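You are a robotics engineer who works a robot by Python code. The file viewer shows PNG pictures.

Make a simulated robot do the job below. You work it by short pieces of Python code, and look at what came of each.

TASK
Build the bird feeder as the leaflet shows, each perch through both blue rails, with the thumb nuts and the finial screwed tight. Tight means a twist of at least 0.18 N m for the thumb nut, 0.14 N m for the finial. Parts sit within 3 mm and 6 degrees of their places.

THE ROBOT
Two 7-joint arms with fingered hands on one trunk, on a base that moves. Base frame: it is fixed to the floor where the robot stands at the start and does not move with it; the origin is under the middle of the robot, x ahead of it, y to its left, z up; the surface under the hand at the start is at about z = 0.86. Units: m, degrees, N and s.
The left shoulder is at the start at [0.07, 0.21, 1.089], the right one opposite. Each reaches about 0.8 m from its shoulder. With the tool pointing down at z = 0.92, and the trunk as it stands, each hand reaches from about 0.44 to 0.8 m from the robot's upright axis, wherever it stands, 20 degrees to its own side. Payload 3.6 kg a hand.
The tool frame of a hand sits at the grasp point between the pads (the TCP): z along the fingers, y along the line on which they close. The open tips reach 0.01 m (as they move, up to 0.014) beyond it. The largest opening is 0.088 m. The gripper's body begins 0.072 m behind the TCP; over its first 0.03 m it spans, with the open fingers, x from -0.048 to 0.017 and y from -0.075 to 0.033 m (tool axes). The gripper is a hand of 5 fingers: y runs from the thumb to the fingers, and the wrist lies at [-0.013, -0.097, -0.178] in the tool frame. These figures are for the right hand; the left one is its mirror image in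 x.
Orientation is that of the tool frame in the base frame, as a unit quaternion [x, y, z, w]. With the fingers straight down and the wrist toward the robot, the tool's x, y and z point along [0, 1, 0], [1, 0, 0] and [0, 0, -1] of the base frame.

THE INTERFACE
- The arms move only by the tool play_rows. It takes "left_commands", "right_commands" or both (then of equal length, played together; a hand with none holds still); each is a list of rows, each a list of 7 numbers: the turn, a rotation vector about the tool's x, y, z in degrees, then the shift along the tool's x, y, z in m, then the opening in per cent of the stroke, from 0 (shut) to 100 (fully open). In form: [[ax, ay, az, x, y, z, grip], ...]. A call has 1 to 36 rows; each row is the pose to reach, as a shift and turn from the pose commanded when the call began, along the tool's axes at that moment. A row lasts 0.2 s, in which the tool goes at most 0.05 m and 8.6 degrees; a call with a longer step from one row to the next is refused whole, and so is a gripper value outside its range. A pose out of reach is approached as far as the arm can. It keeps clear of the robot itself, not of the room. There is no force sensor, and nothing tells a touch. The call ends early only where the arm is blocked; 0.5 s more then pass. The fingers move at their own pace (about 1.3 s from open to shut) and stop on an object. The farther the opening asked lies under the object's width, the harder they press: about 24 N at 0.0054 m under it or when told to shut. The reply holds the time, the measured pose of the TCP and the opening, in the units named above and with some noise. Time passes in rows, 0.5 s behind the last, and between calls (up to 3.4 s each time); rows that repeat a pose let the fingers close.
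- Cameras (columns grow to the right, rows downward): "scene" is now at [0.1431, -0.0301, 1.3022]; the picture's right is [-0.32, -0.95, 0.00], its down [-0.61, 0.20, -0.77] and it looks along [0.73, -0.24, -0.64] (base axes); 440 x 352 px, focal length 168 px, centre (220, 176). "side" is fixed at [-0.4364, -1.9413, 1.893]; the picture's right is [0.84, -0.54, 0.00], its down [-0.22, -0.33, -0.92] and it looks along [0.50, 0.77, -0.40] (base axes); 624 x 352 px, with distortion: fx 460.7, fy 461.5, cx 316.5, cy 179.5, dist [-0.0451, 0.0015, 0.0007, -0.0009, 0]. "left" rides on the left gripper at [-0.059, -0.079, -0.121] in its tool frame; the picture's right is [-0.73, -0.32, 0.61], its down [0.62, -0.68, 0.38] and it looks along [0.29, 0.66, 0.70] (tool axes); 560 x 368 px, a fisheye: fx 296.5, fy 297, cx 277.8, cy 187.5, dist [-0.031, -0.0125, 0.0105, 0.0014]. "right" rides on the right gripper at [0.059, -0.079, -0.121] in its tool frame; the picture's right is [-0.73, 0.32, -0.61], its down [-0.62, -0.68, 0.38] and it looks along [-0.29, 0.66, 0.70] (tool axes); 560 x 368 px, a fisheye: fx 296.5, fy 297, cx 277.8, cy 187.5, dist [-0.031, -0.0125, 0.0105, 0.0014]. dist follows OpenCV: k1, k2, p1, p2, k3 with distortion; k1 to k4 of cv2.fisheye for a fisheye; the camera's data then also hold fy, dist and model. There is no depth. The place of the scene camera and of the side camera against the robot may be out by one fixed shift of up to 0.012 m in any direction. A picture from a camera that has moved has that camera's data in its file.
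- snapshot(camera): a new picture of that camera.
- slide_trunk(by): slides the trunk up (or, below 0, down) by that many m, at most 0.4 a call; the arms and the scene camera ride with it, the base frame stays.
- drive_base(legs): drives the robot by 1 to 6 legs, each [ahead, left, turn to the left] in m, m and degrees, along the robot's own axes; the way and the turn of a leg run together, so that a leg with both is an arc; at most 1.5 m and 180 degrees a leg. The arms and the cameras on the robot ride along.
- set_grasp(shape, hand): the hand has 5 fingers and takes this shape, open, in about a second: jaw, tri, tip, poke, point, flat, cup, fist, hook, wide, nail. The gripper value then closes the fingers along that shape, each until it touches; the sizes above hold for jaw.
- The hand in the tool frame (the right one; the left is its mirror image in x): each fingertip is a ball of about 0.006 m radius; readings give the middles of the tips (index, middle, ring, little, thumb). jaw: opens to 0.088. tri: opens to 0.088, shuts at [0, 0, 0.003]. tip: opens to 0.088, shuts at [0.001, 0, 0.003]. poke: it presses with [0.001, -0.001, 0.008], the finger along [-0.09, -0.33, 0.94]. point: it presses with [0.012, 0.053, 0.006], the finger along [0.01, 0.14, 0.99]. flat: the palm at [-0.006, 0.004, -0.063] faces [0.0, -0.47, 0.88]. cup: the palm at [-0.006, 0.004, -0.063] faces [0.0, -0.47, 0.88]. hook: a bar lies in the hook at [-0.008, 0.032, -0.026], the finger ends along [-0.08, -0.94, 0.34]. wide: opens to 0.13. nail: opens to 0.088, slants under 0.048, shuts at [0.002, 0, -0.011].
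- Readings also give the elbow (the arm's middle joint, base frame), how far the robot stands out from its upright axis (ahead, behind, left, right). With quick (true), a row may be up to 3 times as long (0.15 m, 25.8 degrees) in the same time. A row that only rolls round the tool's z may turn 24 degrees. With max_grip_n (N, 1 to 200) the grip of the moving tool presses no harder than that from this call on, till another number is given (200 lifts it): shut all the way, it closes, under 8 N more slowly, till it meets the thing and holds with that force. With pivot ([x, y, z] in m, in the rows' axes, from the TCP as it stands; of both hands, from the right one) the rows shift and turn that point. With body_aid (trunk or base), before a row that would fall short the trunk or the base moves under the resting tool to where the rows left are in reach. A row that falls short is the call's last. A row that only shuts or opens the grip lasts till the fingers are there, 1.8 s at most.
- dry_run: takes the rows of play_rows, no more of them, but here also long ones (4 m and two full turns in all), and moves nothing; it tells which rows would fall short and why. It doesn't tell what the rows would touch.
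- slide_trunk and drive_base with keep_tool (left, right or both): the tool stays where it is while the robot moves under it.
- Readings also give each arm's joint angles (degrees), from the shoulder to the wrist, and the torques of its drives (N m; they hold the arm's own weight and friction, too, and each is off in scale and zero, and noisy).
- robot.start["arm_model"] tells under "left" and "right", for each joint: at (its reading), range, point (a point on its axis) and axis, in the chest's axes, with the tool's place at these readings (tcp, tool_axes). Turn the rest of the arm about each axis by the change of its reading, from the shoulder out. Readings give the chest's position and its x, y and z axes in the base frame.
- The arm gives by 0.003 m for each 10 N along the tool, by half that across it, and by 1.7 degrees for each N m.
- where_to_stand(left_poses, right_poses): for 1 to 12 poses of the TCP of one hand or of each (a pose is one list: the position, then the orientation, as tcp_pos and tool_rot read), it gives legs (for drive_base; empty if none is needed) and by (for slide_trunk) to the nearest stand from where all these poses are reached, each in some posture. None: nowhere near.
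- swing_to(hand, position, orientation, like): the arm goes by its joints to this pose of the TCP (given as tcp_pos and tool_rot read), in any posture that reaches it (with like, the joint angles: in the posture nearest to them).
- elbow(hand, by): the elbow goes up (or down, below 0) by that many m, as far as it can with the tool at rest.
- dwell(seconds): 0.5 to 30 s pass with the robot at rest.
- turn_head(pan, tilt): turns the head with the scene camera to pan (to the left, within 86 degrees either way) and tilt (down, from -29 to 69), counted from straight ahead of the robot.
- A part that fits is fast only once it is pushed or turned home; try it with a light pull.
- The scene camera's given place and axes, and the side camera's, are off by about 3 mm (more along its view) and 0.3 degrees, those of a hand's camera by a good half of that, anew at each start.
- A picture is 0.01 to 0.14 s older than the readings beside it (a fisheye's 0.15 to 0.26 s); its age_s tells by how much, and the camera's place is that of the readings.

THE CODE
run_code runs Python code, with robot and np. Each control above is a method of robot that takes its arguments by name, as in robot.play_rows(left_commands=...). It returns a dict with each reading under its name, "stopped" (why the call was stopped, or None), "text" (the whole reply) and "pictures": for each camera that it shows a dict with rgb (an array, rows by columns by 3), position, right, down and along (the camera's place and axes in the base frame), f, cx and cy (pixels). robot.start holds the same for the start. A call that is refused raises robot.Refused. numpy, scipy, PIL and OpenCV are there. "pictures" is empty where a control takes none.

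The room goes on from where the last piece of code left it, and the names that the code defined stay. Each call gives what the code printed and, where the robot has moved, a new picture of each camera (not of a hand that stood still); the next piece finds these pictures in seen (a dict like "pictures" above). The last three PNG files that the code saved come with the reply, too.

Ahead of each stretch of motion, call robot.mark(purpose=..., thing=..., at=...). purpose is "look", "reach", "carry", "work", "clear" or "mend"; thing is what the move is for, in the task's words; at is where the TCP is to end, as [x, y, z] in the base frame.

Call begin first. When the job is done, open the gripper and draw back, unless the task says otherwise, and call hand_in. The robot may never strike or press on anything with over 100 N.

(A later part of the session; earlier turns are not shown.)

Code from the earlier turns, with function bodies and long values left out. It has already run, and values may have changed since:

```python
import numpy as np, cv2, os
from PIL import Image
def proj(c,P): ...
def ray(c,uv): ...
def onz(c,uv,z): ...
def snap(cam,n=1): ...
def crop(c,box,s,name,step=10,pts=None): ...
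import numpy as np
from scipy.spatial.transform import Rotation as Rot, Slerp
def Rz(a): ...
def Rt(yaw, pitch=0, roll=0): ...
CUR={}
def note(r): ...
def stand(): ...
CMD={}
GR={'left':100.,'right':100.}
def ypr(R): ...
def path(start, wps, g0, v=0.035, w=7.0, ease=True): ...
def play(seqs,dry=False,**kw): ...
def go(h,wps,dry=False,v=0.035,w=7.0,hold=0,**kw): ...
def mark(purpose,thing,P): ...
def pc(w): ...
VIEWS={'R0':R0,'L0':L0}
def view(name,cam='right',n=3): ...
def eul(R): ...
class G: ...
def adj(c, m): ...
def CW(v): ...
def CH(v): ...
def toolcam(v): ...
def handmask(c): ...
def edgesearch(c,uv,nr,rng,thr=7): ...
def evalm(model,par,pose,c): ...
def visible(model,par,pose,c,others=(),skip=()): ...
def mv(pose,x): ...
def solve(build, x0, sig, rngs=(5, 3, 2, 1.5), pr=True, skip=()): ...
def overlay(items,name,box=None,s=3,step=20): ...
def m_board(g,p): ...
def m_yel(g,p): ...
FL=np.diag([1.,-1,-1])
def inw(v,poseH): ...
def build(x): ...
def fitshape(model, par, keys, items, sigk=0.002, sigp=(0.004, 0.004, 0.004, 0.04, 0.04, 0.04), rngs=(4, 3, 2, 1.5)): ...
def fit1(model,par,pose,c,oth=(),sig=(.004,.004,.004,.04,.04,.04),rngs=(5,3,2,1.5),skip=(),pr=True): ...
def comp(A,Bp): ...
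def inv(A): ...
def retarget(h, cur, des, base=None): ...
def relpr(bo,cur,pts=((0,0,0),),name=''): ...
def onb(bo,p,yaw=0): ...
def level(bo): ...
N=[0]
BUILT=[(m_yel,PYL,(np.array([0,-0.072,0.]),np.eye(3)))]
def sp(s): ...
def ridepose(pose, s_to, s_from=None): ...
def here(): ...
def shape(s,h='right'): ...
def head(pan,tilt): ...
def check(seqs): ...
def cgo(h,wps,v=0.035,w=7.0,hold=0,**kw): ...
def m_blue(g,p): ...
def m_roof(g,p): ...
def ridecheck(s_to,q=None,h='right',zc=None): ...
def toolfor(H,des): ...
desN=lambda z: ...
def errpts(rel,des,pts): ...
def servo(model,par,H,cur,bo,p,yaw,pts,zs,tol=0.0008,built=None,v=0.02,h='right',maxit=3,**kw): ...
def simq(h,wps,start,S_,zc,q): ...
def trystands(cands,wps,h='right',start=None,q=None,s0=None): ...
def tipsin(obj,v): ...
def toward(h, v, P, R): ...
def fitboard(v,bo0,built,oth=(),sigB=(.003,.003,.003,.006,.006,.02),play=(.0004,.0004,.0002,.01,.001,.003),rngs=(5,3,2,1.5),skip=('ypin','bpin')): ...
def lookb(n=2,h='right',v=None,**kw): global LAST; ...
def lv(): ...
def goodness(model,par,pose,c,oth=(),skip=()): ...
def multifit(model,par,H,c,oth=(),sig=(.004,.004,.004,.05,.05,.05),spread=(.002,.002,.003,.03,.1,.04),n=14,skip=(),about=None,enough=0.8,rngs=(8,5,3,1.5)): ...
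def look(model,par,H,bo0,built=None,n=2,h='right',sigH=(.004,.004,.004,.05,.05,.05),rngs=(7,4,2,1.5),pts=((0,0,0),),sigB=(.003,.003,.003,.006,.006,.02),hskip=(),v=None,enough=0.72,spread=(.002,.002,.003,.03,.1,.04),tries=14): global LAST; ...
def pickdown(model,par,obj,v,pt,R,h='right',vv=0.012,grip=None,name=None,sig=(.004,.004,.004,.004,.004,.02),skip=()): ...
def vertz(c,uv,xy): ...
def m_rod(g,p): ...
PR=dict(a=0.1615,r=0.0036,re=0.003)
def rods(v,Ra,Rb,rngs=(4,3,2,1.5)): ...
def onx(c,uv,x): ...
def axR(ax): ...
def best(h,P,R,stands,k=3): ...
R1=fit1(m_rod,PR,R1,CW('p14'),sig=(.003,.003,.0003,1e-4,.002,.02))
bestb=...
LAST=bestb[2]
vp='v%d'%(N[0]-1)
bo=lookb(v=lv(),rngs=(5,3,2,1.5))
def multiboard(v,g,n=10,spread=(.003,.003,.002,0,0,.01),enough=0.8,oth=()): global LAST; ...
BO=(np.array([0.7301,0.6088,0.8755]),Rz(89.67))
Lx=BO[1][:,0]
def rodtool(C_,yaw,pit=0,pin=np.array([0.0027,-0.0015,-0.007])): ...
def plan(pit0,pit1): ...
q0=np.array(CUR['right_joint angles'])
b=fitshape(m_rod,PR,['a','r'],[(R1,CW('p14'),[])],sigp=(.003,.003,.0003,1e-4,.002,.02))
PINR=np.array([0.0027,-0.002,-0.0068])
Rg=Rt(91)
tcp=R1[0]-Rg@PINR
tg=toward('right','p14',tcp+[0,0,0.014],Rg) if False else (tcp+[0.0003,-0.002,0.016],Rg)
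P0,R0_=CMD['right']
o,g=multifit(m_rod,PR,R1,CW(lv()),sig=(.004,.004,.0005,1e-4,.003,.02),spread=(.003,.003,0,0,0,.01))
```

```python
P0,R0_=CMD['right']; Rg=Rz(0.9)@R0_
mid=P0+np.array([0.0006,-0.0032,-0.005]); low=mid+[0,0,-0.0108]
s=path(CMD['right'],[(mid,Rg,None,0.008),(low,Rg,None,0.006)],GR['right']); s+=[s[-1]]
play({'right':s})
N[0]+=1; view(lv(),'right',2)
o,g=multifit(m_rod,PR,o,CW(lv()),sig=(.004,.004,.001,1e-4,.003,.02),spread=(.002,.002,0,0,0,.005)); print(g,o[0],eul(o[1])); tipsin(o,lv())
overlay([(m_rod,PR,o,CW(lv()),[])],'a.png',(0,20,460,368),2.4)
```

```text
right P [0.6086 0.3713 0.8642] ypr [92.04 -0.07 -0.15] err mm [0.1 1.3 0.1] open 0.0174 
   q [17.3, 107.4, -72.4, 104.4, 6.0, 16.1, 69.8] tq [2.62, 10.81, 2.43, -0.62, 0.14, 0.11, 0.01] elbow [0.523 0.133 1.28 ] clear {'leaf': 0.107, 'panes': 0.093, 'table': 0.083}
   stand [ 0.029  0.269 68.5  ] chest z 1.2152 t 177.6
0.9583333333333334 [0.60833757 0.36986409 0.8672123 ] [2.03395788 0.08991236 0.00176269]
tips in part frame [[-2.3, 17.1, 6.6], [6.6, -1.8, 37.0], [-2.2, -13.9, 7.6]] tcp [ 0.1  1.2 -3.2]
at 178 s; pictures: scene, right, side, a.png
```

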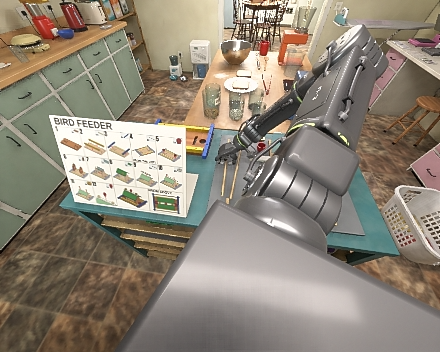

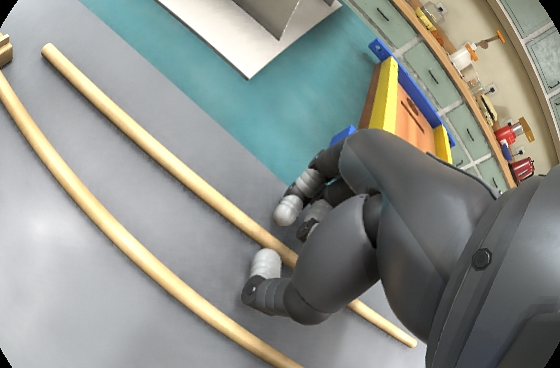

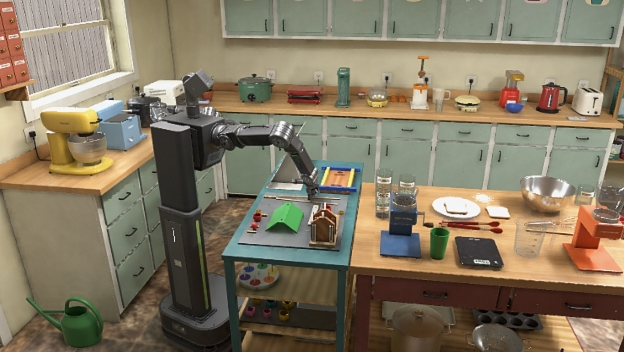

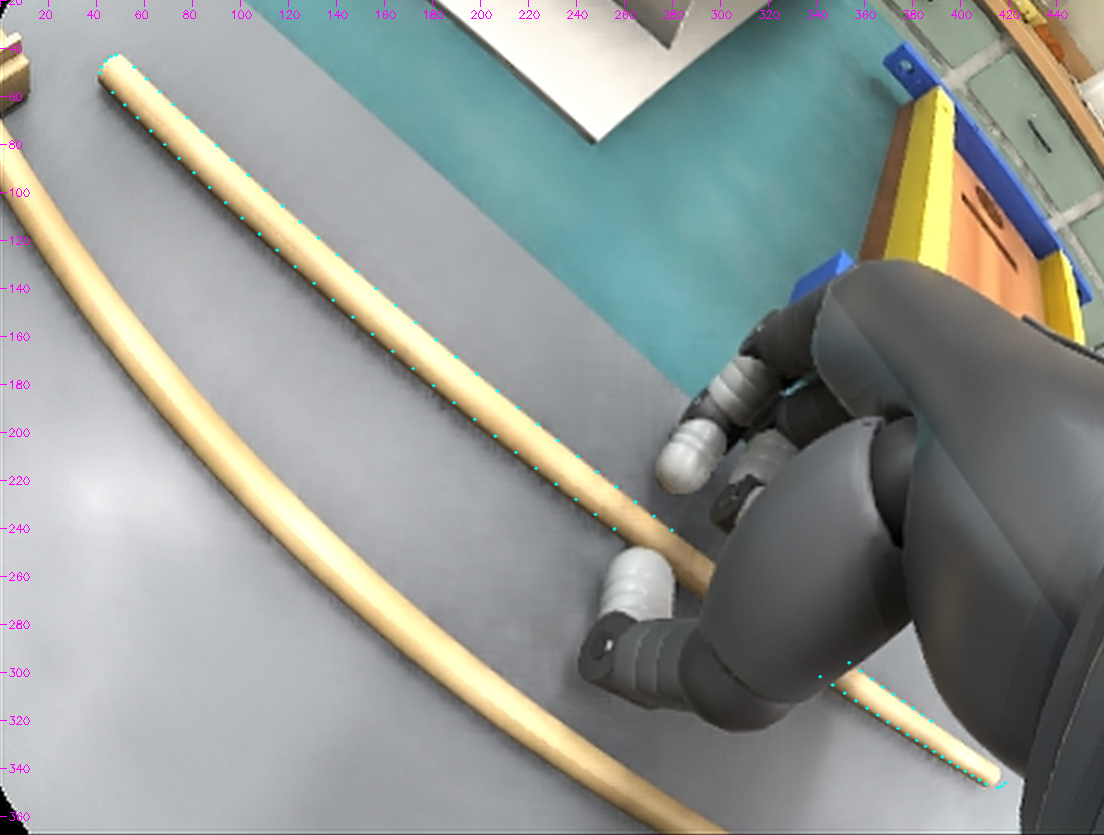

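```python
for v in ['v%d'%(N[0]-1),lv()]:
    c=CW(v); Pc,Rc=toolcam(v); print(v,Pc)
v=lv(); c=CW(v)
im1=crop(VIEWS[v],(32,36,62,66),18,None,5); im2=crop(VIEWS[v],(395,325,425,355),18,None,5)
for z in(0.8672,0.8705):
    o2=fit1(m_rod,PR,(np.array([0.608,0.371,z]),Rz(2.0)),c,sig=(.004,.004,1e-5,1e-4,1e-4,.02)); print(o2[0],eul(o2[1])); tipsin(o2,v)
    E=np.array([o2[0]+o2[1][:,0]*s*0.162 for s in(-1,1)]); uv=proj(c,E); print(uv)
    for im,p,o_ in((im1,uv[0],(32,36)),(im2,uv[1],(395,325))): cv2.drawMarker(im,(int((p[0]-o_[0])*18),int((p[1]-o_[1])*18)),(255,0,0) if z<0.87 else (0,0,255),cv2.MARKER_CROSS,20,1)
Image.fromarray(np.hstack([im1,im2])).save('a.png')
```

```text
v36 [0.60926429 0.37617931 0.87846443]
v37 [0.60840328 0.37104497 0.8639861 ]
   fit n/med px: [(94, 0.19)]
   sd mm [0.25 0.06 0.01] deg [0.01 0.01 0.03]
[0.60808869 0.36988958 0.86719969] [ 1.98580899  0.00001554 -0.        ]
tips in part frame [[-2.1, 17.1, 6.6], [6.9, -1.8, 37.0], [-1.9, -13.9, 7.6]] tcp [ 0.4  1.1 -3.2]
[[ 45.67973231  47.49773342]
 [416.19118456 344.78880253]]
   fit n/med px: [(58, 0.65)]
   sd mm [0.38 0.09 0.01] deg [0.01 0.01 0.05]
[0.61001772 0.36923184 0.87049995] [ 1.03024551  0.0000175  -0.        ]
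tips in part frame [[-4.3, 17.7, 3.3], [5.1, -1.0, 33.7], [-3.6, -13.3, 4.3]] tcp [-1.6  1.8 -6.5]
[[ 50.72774216  43.06715575]
 [419.93726564 348.6871881 ]]
at 178 s; pictures: a.png
```

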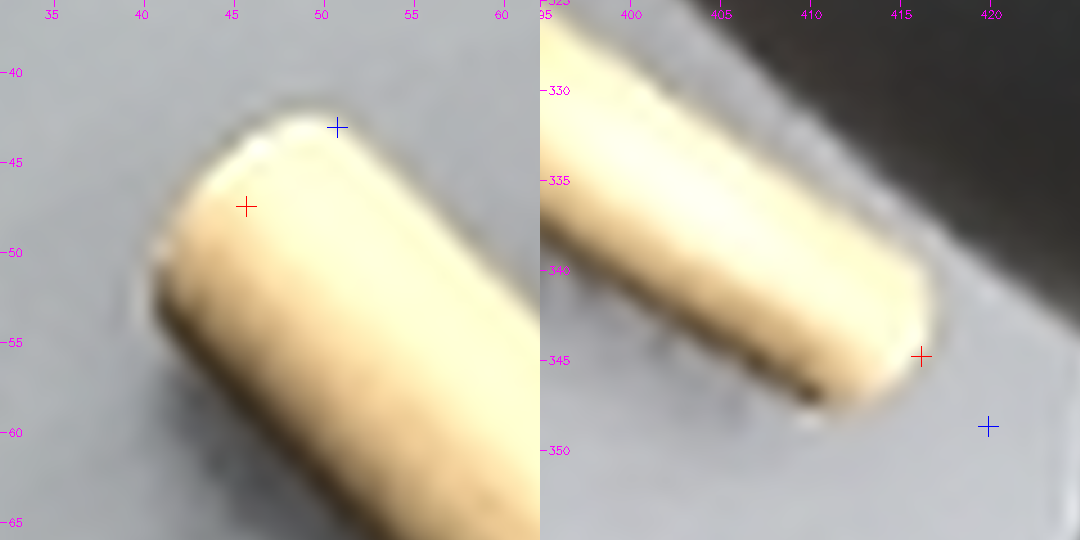

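```python
ims=[]
for v,b1,b2 in[('p14',(0,15,30,45),(385,315,415,345)),('v36',(22,55,52,85),(386,330,416,360))]:
    ims.append(np.hstack([crop(VIEWS[v],b1,16,None,5),crop(VIEWS[v],b2,16,None,5)]))
Image.fromarray(np.vstack(ims)).save('a.png')
c=CW('v37')
for z in(0.8705,0.8685):
    a=onz(c,np.array([46.3,48.3]),z); b=onz(c,np.array([412.5,342.6]),z); print(a,b,np.linalg.norm(a-b),(a+b)/2)
```

```text
[0.4499431  0.36214288 0.8705    ] [0.75673136 0.37271891 0.8705    ] 0.3069704984509089 [0.60333723 0.3674309  0.8705    ]
[0.44816051 0.36340068 0.8685    ] [0.76032303 0.37416197 0.8685    ] 0.3123479534683827 [0.60424177 0.36878132 0.8685    ]
at 178 s; pictures: a.png
```

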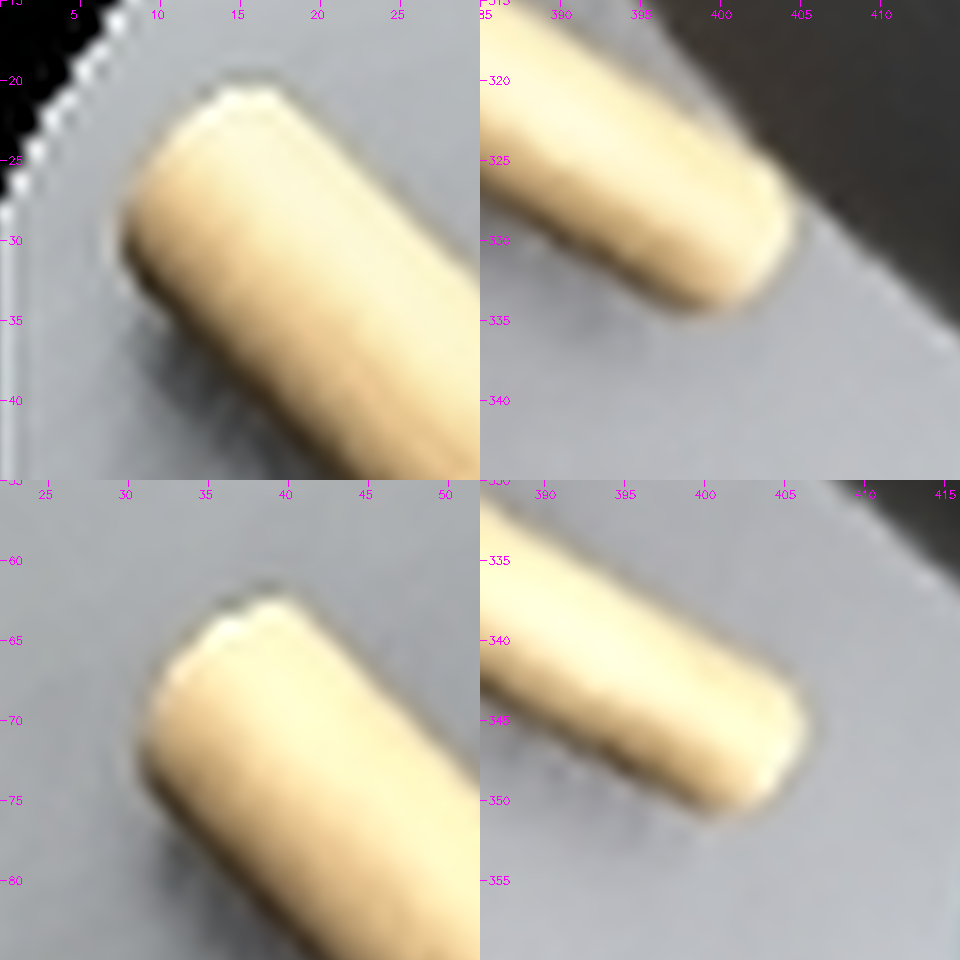

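```python
E={'p14':((13.6,26.6),(400.6,329.6)),'v36':((36.3,68.3),(402.2,346.0)),'v37':((46.3,48.3),(412.5,342.6))}
for v,(ea,eb) in E.items():
    c=CW(v); print(v,toolcam(v)[0].round(4),ypr(toolcam(v)[1]).round(2))
    for z in(0.8705,0.8685,0.8665):
        a=onz(c,np.array(ea),z); b=onz(c,np.array(eb),z); print('  ',z,a[:2].round(4),b[:2].round(4),round(np.linalg.norm(a-b),4),((a+b)/2)[:2].round(4))
# perch 2 and board in the same picture for the mat height
for v in ['v36','v37']:
    b_=multiboard(v,BO)
```

```text
p14 [0.6365 0.3737 0.8669] [90.35 -0.05  0.03]
   0.8705 [0.4444 0.3662] [0.767  0.3766] 0.3228 [0.6057 0.3714]
   0.8685 [0.4421 0.3674] [0.7702 0.378 ] 0.3283 [0.6062 0.3727]
   0.8665 [0.4398 0.3687] [0.7735 0.3794] 0.3338 [0.6066 0.374 ]
v36 [0.6093 0.3762 0.8785] [91.26 -0.19  0.27]
   0.8705 [0.4469 0.3658] [0.7648 0.3763] 0.3181 [0.6059 0.3711]
   0.8685 [0.4452 0.3668] [0.7681 0.3776] 0.3231 [0.6067 0.3722]
   0.8665 [0.4436 0.3679] [0.7714 0.3788] 0.328 [0.6075 0.3734]
v37 [0.6084 0.371  0.864 ] [92.11 -0.18 -0.03]
   0.8705 [0.4499 0.3621] [0.7567 0.3727] 0.307 [0.6033 0.3674]
   0.8685 [0.4482 0.3634] [0.7603 0.3742] 0.3123 [0.6042 0.3688]
   0.8665 [0.4464 0.3647] [0.7639 0.3756] 0.3177 [0.6051 0.3701]
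   board [0.7301 0.6108 0.8744] [89.53  0.08  0.08] good 0.85 tries 1
   board [0.7295 0.6091 0.8709] [89.71 -0.28 -0.01] good 0.85 tries 1
at 178 s; pictures: none, as the robot has not moved
```

```python
r=robot.snapshot(camera='right'); note(r); print(r['text']); 
N[0]+=1; view(lv(),'right',3); print(toolcam(lv())[0]); b_=multiboard(lv(),BO)
im1=crop(VIEWS[lv()],(32,36,62,66),18,None,5); im2=crop(VIEWS[lv()],(395,325,425,355),18,None,5); Image.fromarray(np.hstack([im1,im2])).save('a.png')
Image.fromarray(np.hstack([crop(VIEWS[v],(230,190,330,330),5.5,None,10) for v in('p14',lv())])).save('b.png')
```

```text
taken
[0.60840328 0.37104497 0.8639861 ]
   board [0.7295 0.6091 0.8709] [89.71 -0.28 -0.01] good 0.85 tries 1
at 178 s; pictures: a.png, b.png
```

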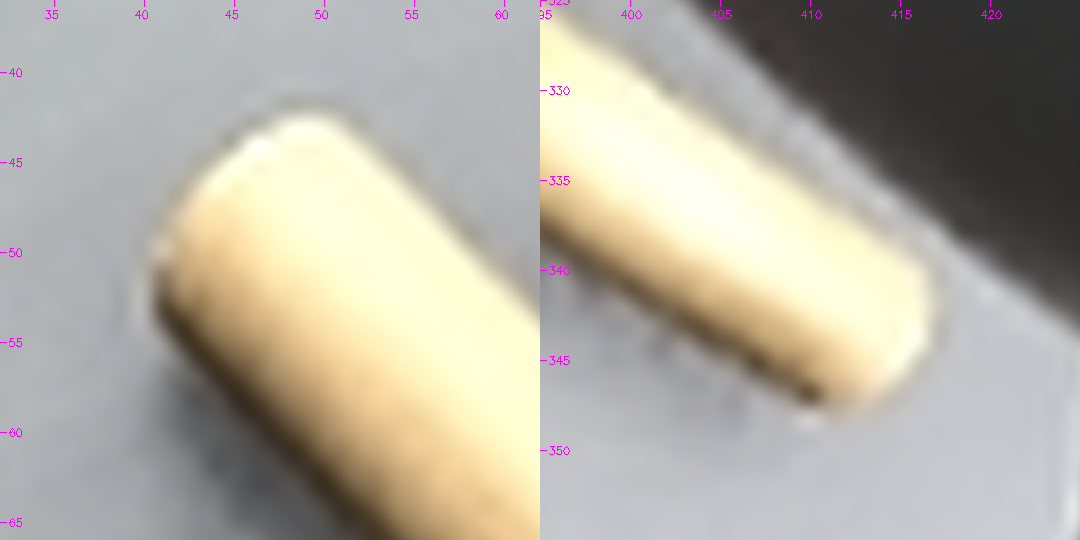

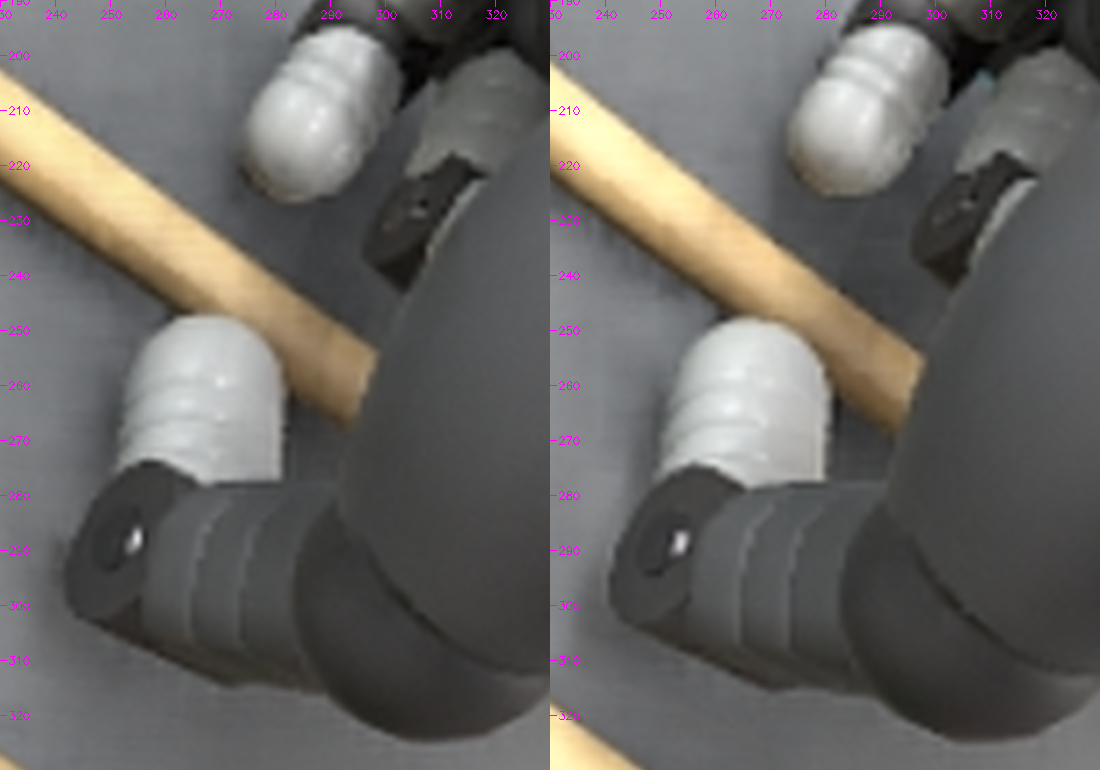

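```python
P0,R0_=CMD['right']; low=P0+[0,0,-0.001]
s=[(low,R0_,0)]*7
play({'right':s},max_grip_n=5)
N[0]+=1; view(lv(),'right',2); print(toolcam(lv())[0],VIEWS[lv()]['tips'][[0,4]]); b_=multiboard(lv(),BO)
crop(VIEWS[lv()],(0,20,460,368),2.4,'a.png',20)
```

```text
right P [0.6071 0.3708 0.864 ] ypr [92.04 -0.07 -0.15] err mm [-1.5  0.8  0.9] open 0.0047 
   q [17.3, 107.3, -72.4, 104.3, 6.0, 16.0, 69.8] tq [2.0, 11.06, 2.01, -0.69, -0.03, 0.15, 0.09] elbow [0.523 0.134 1.278] clear {'leaf': 0.107, 'panes': 0.093, 'table': 0.083}
   stand [ 0.029  0.269 68.5  ] chest z 1.2152 t 179.5
[0.60705141 0.37115321 0.86326403] [[ 0.0038  0.0072 -0.0112]
 [ 0.0021 -0.0087 -0.0119]]
   board [0.7289 0.6089 0.8757] [89.67 -0.23  0.13] good 0.83 tries 1
at 180 s; pictures: scene, right, side, a.png
```

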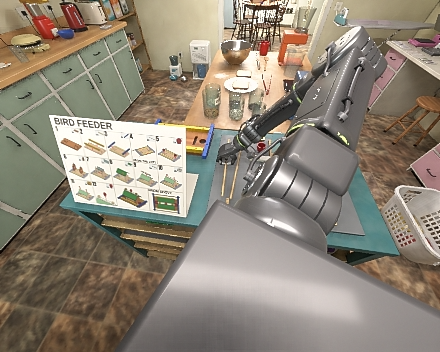

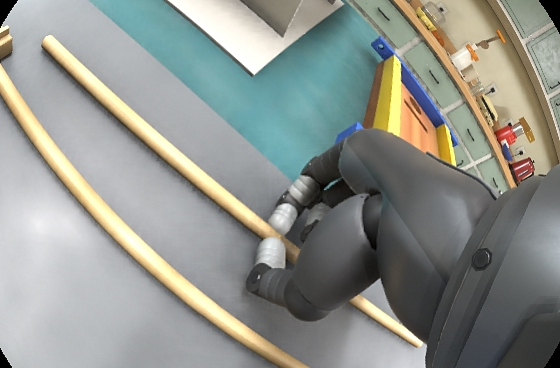

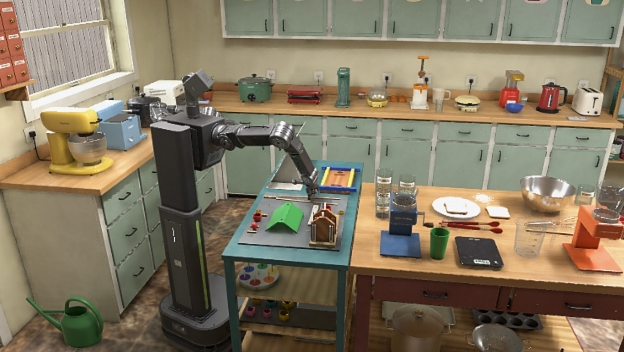

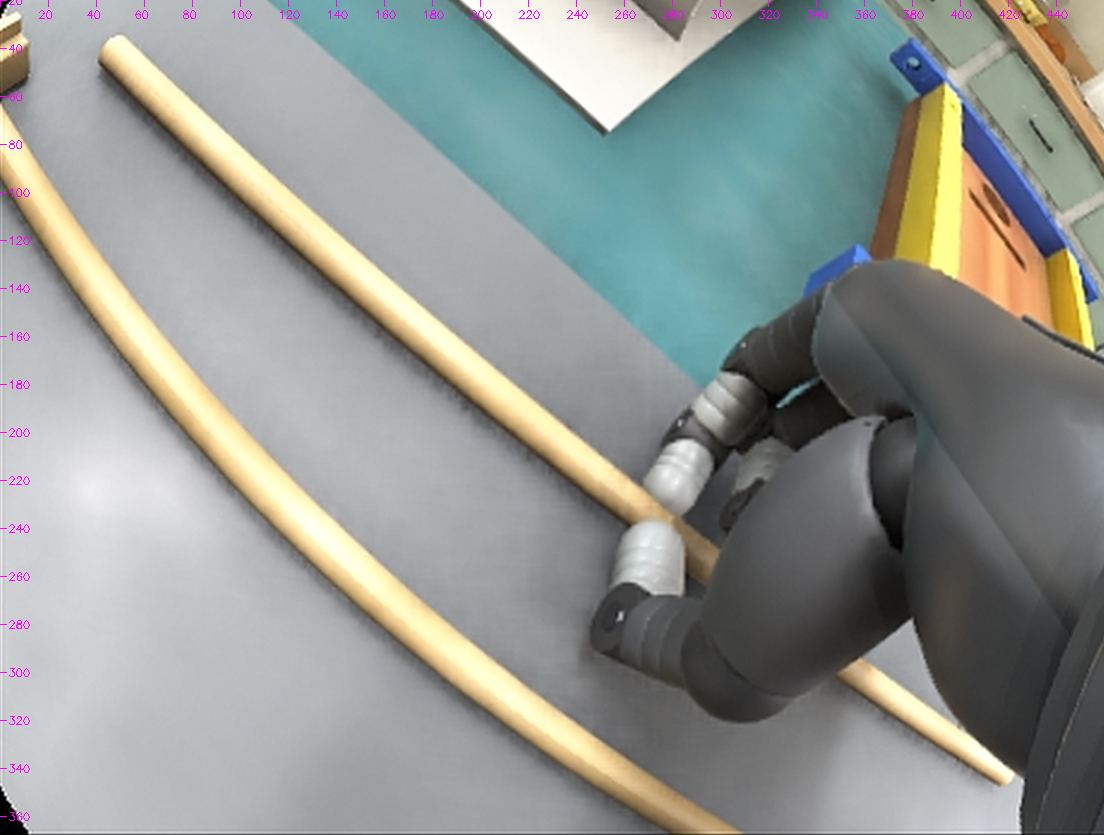

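```python
vg=lv()
def fitrodH(v,H,sig=(.003,.003,.003,1e-4,.03,.03),n=8):
    H2,g=multifit(m_rod,PR,H,CH(v),sig=sig,spread=(.001,.001,.001,0,.03,.02),n=n,enough=0.85)
    a_=H2[1][:,0]; print(v,'rod c',(H2[0]*1000).round(1),'tip',((H2[0]+a_*PR['a'])*1000).round(1),'tail',((H2[0]-a_*PR['a'])*1000).round(1),'good %.2f'%g); return H2
H0=fitrodH(vg,(np.array([0.003,-0.001,-0.008]),FL.copy()))
P0,R0_=CMD['right']
mark('carry','perch',np.array([0.625,0.29,0.879]))
go('right',[(P0+[0,0,0.03],R0_,None,0.007)],hold=3)
N[0]+=1; view(lv(),'right',2); H1=fitrodH(lv(),H0); print(VIEWS[lv()]['tips'][[0,4]])
overlay([(m_rod,PR,H1,CH(lv()),[])],'a.png',(0,20,460,368),2.4)
```

```text
v39 rod c [ 2.2 -0.1 -7.1] tip [164.2   0.5  -7. ] tail [-159.8   -0.7   -7.2] good 0.98
right P [0.6071 0.3733 0.8911] ypr [92.04 -0.18 -0.18] err mm [-1.4  3.3 -2. ] open 0.0041 
   q [17.4, 112.0, -70.3, 107.4, 2.0, 17.3, 76.0] tq [3.55, 11.66, 3.56, -1.26, 0.18, 0.16, 0.14] elbow [0.513 0.13  1.302] clear {'panes': 0.112, 'table': 0.112}
   stand [ 0.029  0.269 68.5  ] chest z 1.2131 t 181.6
v40 rod c [ 1.7  0.5 -4.5] tip [163.5  -5.4   0.5] tail [-160.1    6.4   -9.6] good 0.93
[[ 0.0044  0.0052 -0.0105]
 [ 0.0021 -0.0087 -0.0119]]
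at 182 s; pictures: scene, right, side, a.png
```

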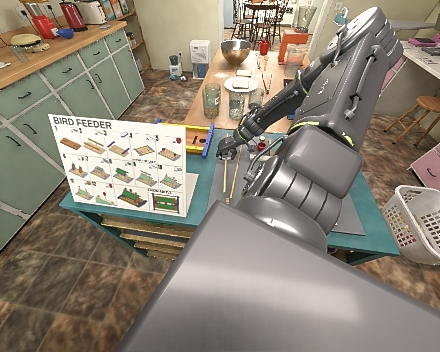

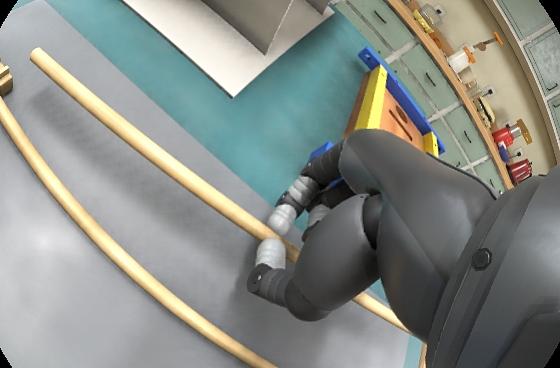

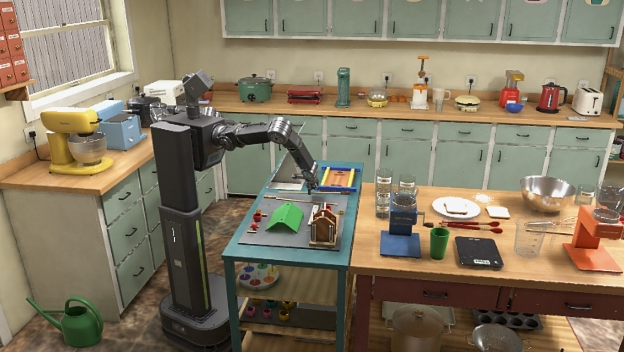

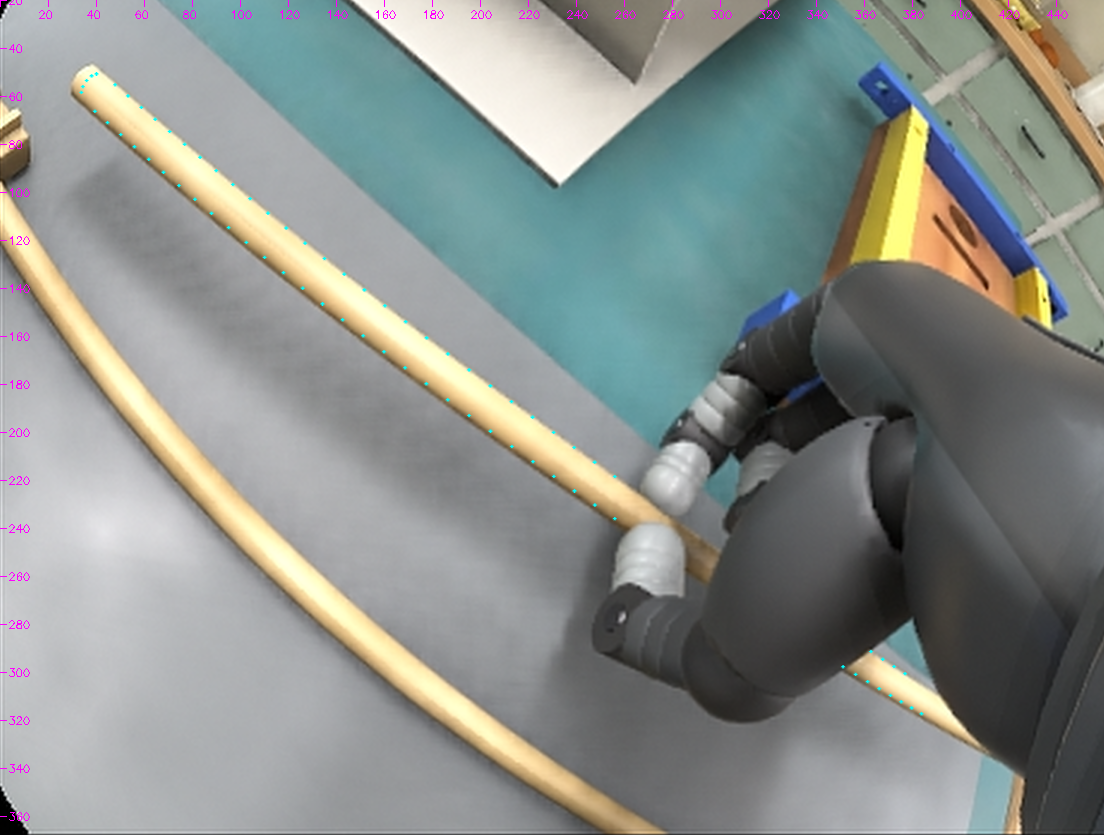

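```python
src='''
def axR(ax,up=np.array([0,0,-1.])):
    ax=ax/np.linalg.norm(ax); y=np.cross(up,ax); y/=np.linalg.norm(y); return np.c_[ax,y,np.cross(ax,y)]
def woodness(img):
    img=np.asarray(img,float); return np.clip((img[...,0]-img[...,2])/25,0,1)*(img[...,0]>110)*(img[...,0]>=img[...,1]-3)
def tipscan(c,H,sg=1,span=0.03):
    # walk along the axis in the picture; returns the pixel where the wood ends
    a=H[1][:,0]*sg; s=np.arange(PR['a']-span,PR['a']+span,0.0002); X=H[0]+s[:,None]*a; uv=proj(c,X)
    img=np.asarray(c['rgb'],np.float32); pr=cv2.remap(img,uv[None,:,0].astype(np.float32),uv[None,:,1].astype(np.float32),cv2.INTER_CUBIC)[0]
    ref=np.median(pr[:40],0); d=np.linalg.norm(pr-ref,axis=1); k=np.argmax(d>60); g=np.linalg.norm(pr[8:]-pr[:-8],axis=1); lo=max(0,k-16); i=lo+np.argmax(g[lo:k+10])+4
    return uv[i],s[i]
def rodinhand(v,H,pin,s0=0.,sigp=(.0004,.0006,.0006),sg=1,oth=(),pr=True,tipuv=None):
    # pin: pinch point in the tool frame, s0: its place on the rod
    c=CH(v)
    Hs,g=multifit(m_rod,PR,H,c,oth,sig=(.001,.001,.001,1e-4,.04,.04),spread=(.0,.0005,.0005,0,.03,.03),n=8,enough=0.85,skip=('end',))
    if tipuv is None: tipuv,_=tipscan(c,Hs,sg)
    d=ray(c,tipuv); d/=np.linalg.norm(d); ax=Hs[1][:,0]; L=PR['a']-s0*sg
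    for it in range(3):
        n=-d-ax*(-d@ax); n/=np.linalg.norm(n); o=c['position']-n*PR['re']-pin; b=o@d; disc=np.sqrt(max(b*b-(o@o-L*L),0)); t=-b+disc
        ax=(o+t*d)/L*sg
    def mk(x):
        R=Rot.from_rotvec(x[3:]).as_matrix()@axR(ax); return pin+x[:3]-R[:,0]*s0,R
    x,sd=solve(lambda x:[(m_rod,PR,mk(x),c,oth)],np.zeros(6),list(sigp)+[1e-4,.02,.02],(2,1.5,1.5),False); H2=mk(x); a_=H2[1][:,0]
    if pr: print(v,'pin',((pin+x[:3])*1000).round(1),'tip',((H2[0]+sg*a_*PR['a'])*1000).round(1),'good %.2f'%goodness(m_rod,PR,H2,c,oth),'uv',np.round(tipuv,1))
    return H2
'''
open('/workdir/lib13.py','w').write(src); exec(src)
pin=np.array([0.0022,-0.0001,-0.0071])
Hg=rodinhand(vg,H0,pin)
pin=np.array([0.0024,-0.001,-0.007])
H1=rodinhand(lv(),H1,pin)
overlay([(m_rod,PR,H1,CH(lv()),[])],'a.png',(20,35,80,85),14); overlay([(m_rod,PR,H1,CH(lv()),[])],'b.png',(230,200,430,340),5)
```

```text
v39 pin [ 2.2 -0.1 -7.1] tip [164.2   0.5  -7. ] good 0.98 uv [44.2 37.6]
v40 pin [ 2.4 -1.  -6.7] tip [164.3  -7.4  -2.6] good 0.99 uv [32.2 50.7]
at 182 s; pictures: a.png, b.png
```

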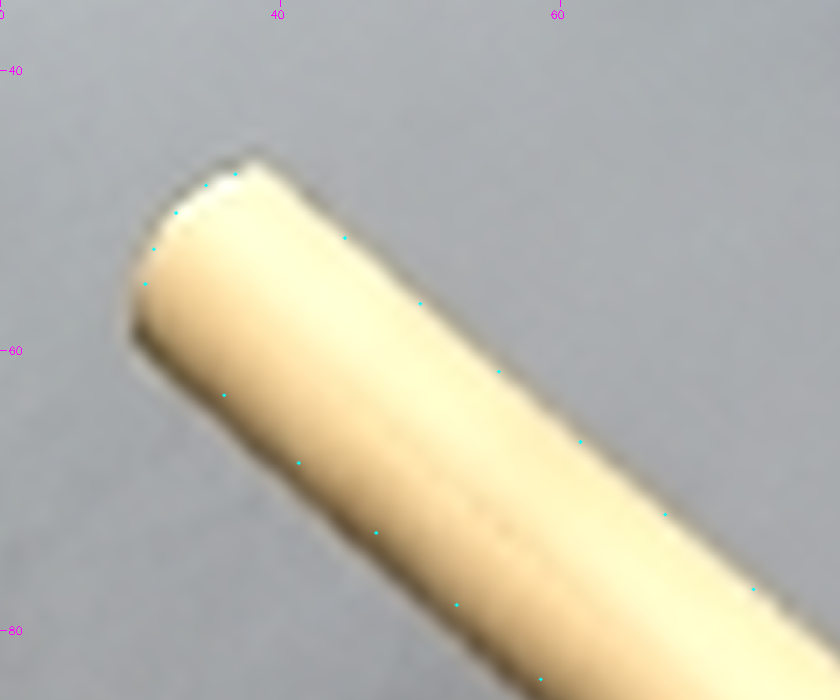

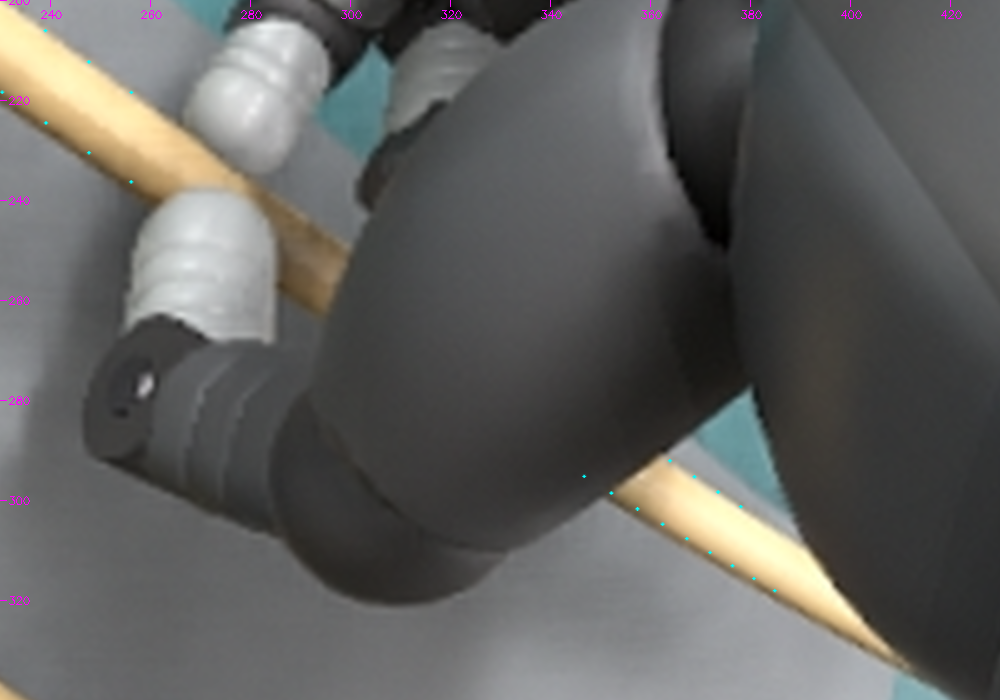

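```python
src='''
def minrot(a,b):
    a=a/np.linalg.norm(a); b=b/np.linalg.norm(b); w=np.cross(a,b); s=np.linalg.norm(w)
    return np.eye(3) if s<1e-9 else Rot.from_rotvec(w/s*np.arctan2(s,a@b)).as_matrix()
def toolrod(H,tip,ax,Rnom,sg=1):
    # tool pose that puts the rod's tip at tip with its axis along ax
    a=H[1][:,0]*sg; R=minrot(Rnom@a,ax)@Rnom; return tip-R@(H[0]+a*PR['a']),R
'''
open('/workdir/lib13.py','a').write(src); exec(src)
PIT=-18; Rn=Rt(-0.33,PIT)
hole=BO[0]+BO[1]@np.array([-0.150,0.103,0.010])
pre=toolrod(H1,hole-Lx*0.022+[0,0,0.006],Lx,Rn); print(pre[0],ypr(pre[1]))
P0,R0_=CMD['right']
w=[(np.array([0.607,0.366,0.922]),Rt(80,-2),None,0.014),(np.array([0.612,0.358,0.925]),Rt(20,-14),None),(np.array([0.62,0.31,0.915]),Rt(3,-18),None,0.02),(pre[0],pre[1],None,0.016)]
# where the rod's ends pass
for P,R,g in path(CMD['right'],w,0,w=6)[::2]:
    print((P+R@(H1[0]+H1[1][:,0]*0.162)).round(3),(P+R@(H1[0]-H1[1][:,0]*0.162)).round(3))
print(simq('right',w,CMD['right'],stand(),CUR['chest position'][2],np.array(CUR['right_joint angles'])))
print(check({'right':path(CMD['right'],w,0,w=6)}))
```

```text
[0.623936   0.27309426 0.88477343] [ -2.72237625 -18.01401325   0.7056744 ]
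[0.444 0.361 0.9  ] [0.768 0.376 0.908]
[0.443 0.379 0.917] [0.766 0.355 0.924]
[0.447 0.402 0.927] [0.763 0.329 0.931]
[0.458 0.43  0.93 ] [0.754 0.299 0.93 ]
[0.474 0.456 0.932] [0.74  0.271 0.929]
[0.496 0.479 0.932] [0.722 0.247 0.93 ]
[0.521 0.497 0.931] [0.699 0.226 0.931]
[0.55  0.51  0.929] [0.674 0.211 0.934]
[0.586 0.487 0.923] [0.65  0.17  0.927]
[0.611 0.463 0.912] [0.633 0.14  0.914]
[0.623 0.442 0.895] [0.626 0.118 0.896]
(array([ -7.75757813, 123.2250722 , -61.26521208, 117.16556806,  49.79584782, -18.50959691, 124.02930096]), 16, 0.071, 'leaf', 0.0)
True
at 182 s; pictures: scene, side
```

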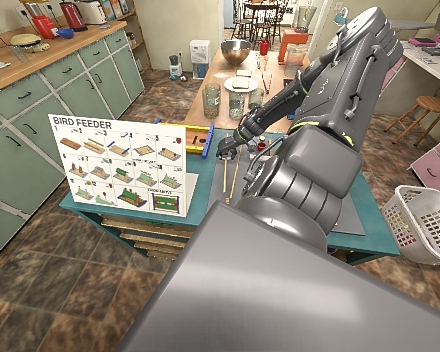

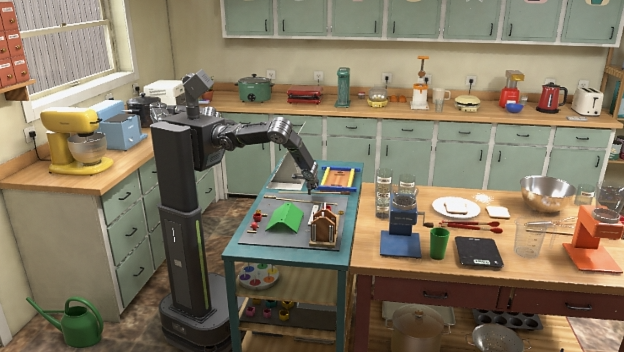

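```python
w[2]=(np.array([0.621,0.292,0.914]),Rt(1,-18),None,0.02)
mark('carry','perch',pre[0])
cgo('right',w,w=6,hold=4)
N[0]+=1; view(lv(),'right',3); H2=rodinhand(lv(),H1,pin); print(VIEWS[lv()]['tips'][[0,4]])
bo=multiboard(lv(),BO); cur=inw(lv(),H2); relpr(bo,cur,[(0.162,0,0),(-0.162,0,0)])
overlay(LAST+[(m_rod,PR,H2,CH(lv()),[])],'a.png',(0,0,300,260),3.6)
```

```text
right P [0.622  0.2736 0.8855] ypr [ -2.69 -17.84   0.96] err mm [-1.9  0.5  0.7] open 0.0027 
   q [-4.5, 122.4, -62.8, 117.8, 49.8, -20.2, 122.5] tq [3.11, 11.71, 1.68, -1.49, 0.0, -0.07, 0.11] elbow [0.512 0.178 1.355] clear {'panes': 0.097, 'table': 0.117}
   stand [ 0.029  0.269 68.5  ] chest z 1.2144 t 187.1
v41 pin [ 2.3 -2.3 -6.6] tip [162.2   2.   19. ] good 0.66 uv [45.4 70.8]
[[ 0.0027  0.0061 -0.0113]
 [ 0.0015 -0.0088 -0.0112]]
   board [0.7298 0.6129 0.8746] [89.73 -0.1  -0.07] good 0.85 tries 1
 rel mm [[-175.39, 102.57, -5.04], [-495.88, 108.61, 42.15]] ypr [-1.08  8.37 18.12]
at 187 s; pictures: scene, right, side, a.png
```

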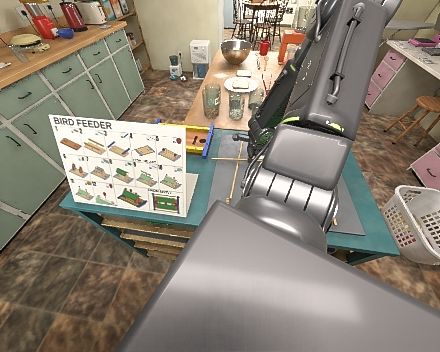

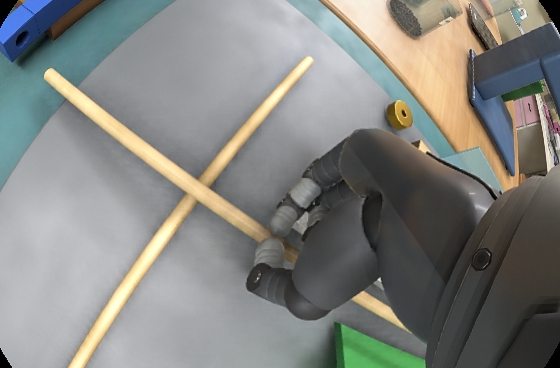

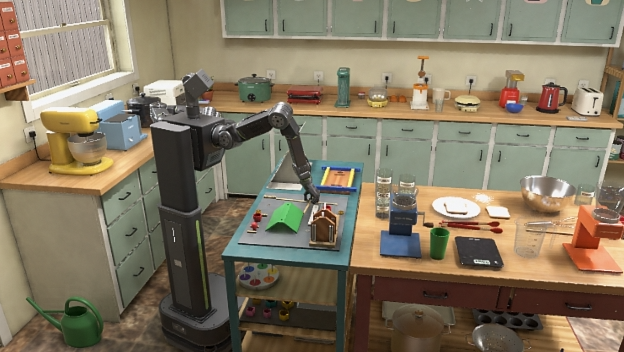

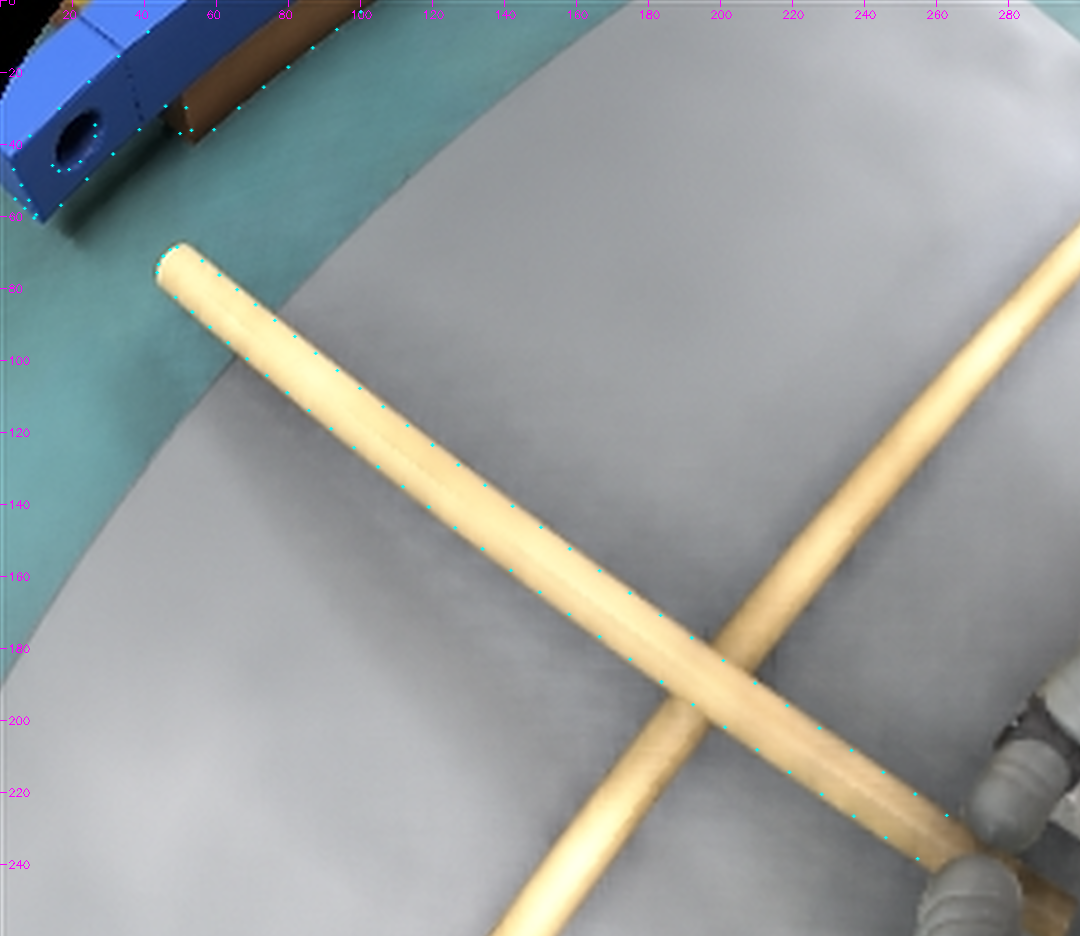

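```python
v=lv(); c=CW(v)
e1=onz(c,np.array([310,60.]),0.8700); e2=onz(c,np.array([78,355.]),0.8700); print(e1,e2)
ax=(e1-e2)/np.linalg.norm(e1-e2); R2=(e1-ax*0.162,Rz(np.degrees(np.arctan2(ax[1],ax[0]))))
R2=fit1(m_rod,PR,R2,c,sig=(.003,.003,.0003,1e-4,.002,.02)); print(R2[0],eul(R2[1]))
print('perch 2 at u=0.625:',R2[0]+R2[1][:,0]*(0.625-R2[0][0]), 'rod centre',cur[0],'pinch',toolcam(v)[0]+toolcam(v)[1]@np.array([0.002,-0.0015,-0.006]))
overlay([(m_rod,PR,R2,c,[])],'a.png',(0,0,560,368),2)
s2=snap('scene',3); crop(s2,(180,115,290,215),9,'b.png',10)
s_=snap('side',3); crop(s_,(280,165,360,235),12,'c.png',10)
```

```text
[0.75956522 0.3100832  0.87      ] [0.51301984 0.33061361 0.87      ]
   fit n/med px: [(98, 0.17)]
   sd mm [0.62 0.07 0.29] deg [0.01 0.11 0.04]
[0.59825194 0.32239476 0.86991174] [-4.07893088  0.00443892 -0.00034222]
perch 2 at u=0.625: [0.62493225 0.32049215 0.86990967] rod centre [0.62264992 0.27775057 0.89243899] pinch [0.62319022 0.27745725 0.89166261]
at 187 s; pictures: a.png, b.png, c.png
```

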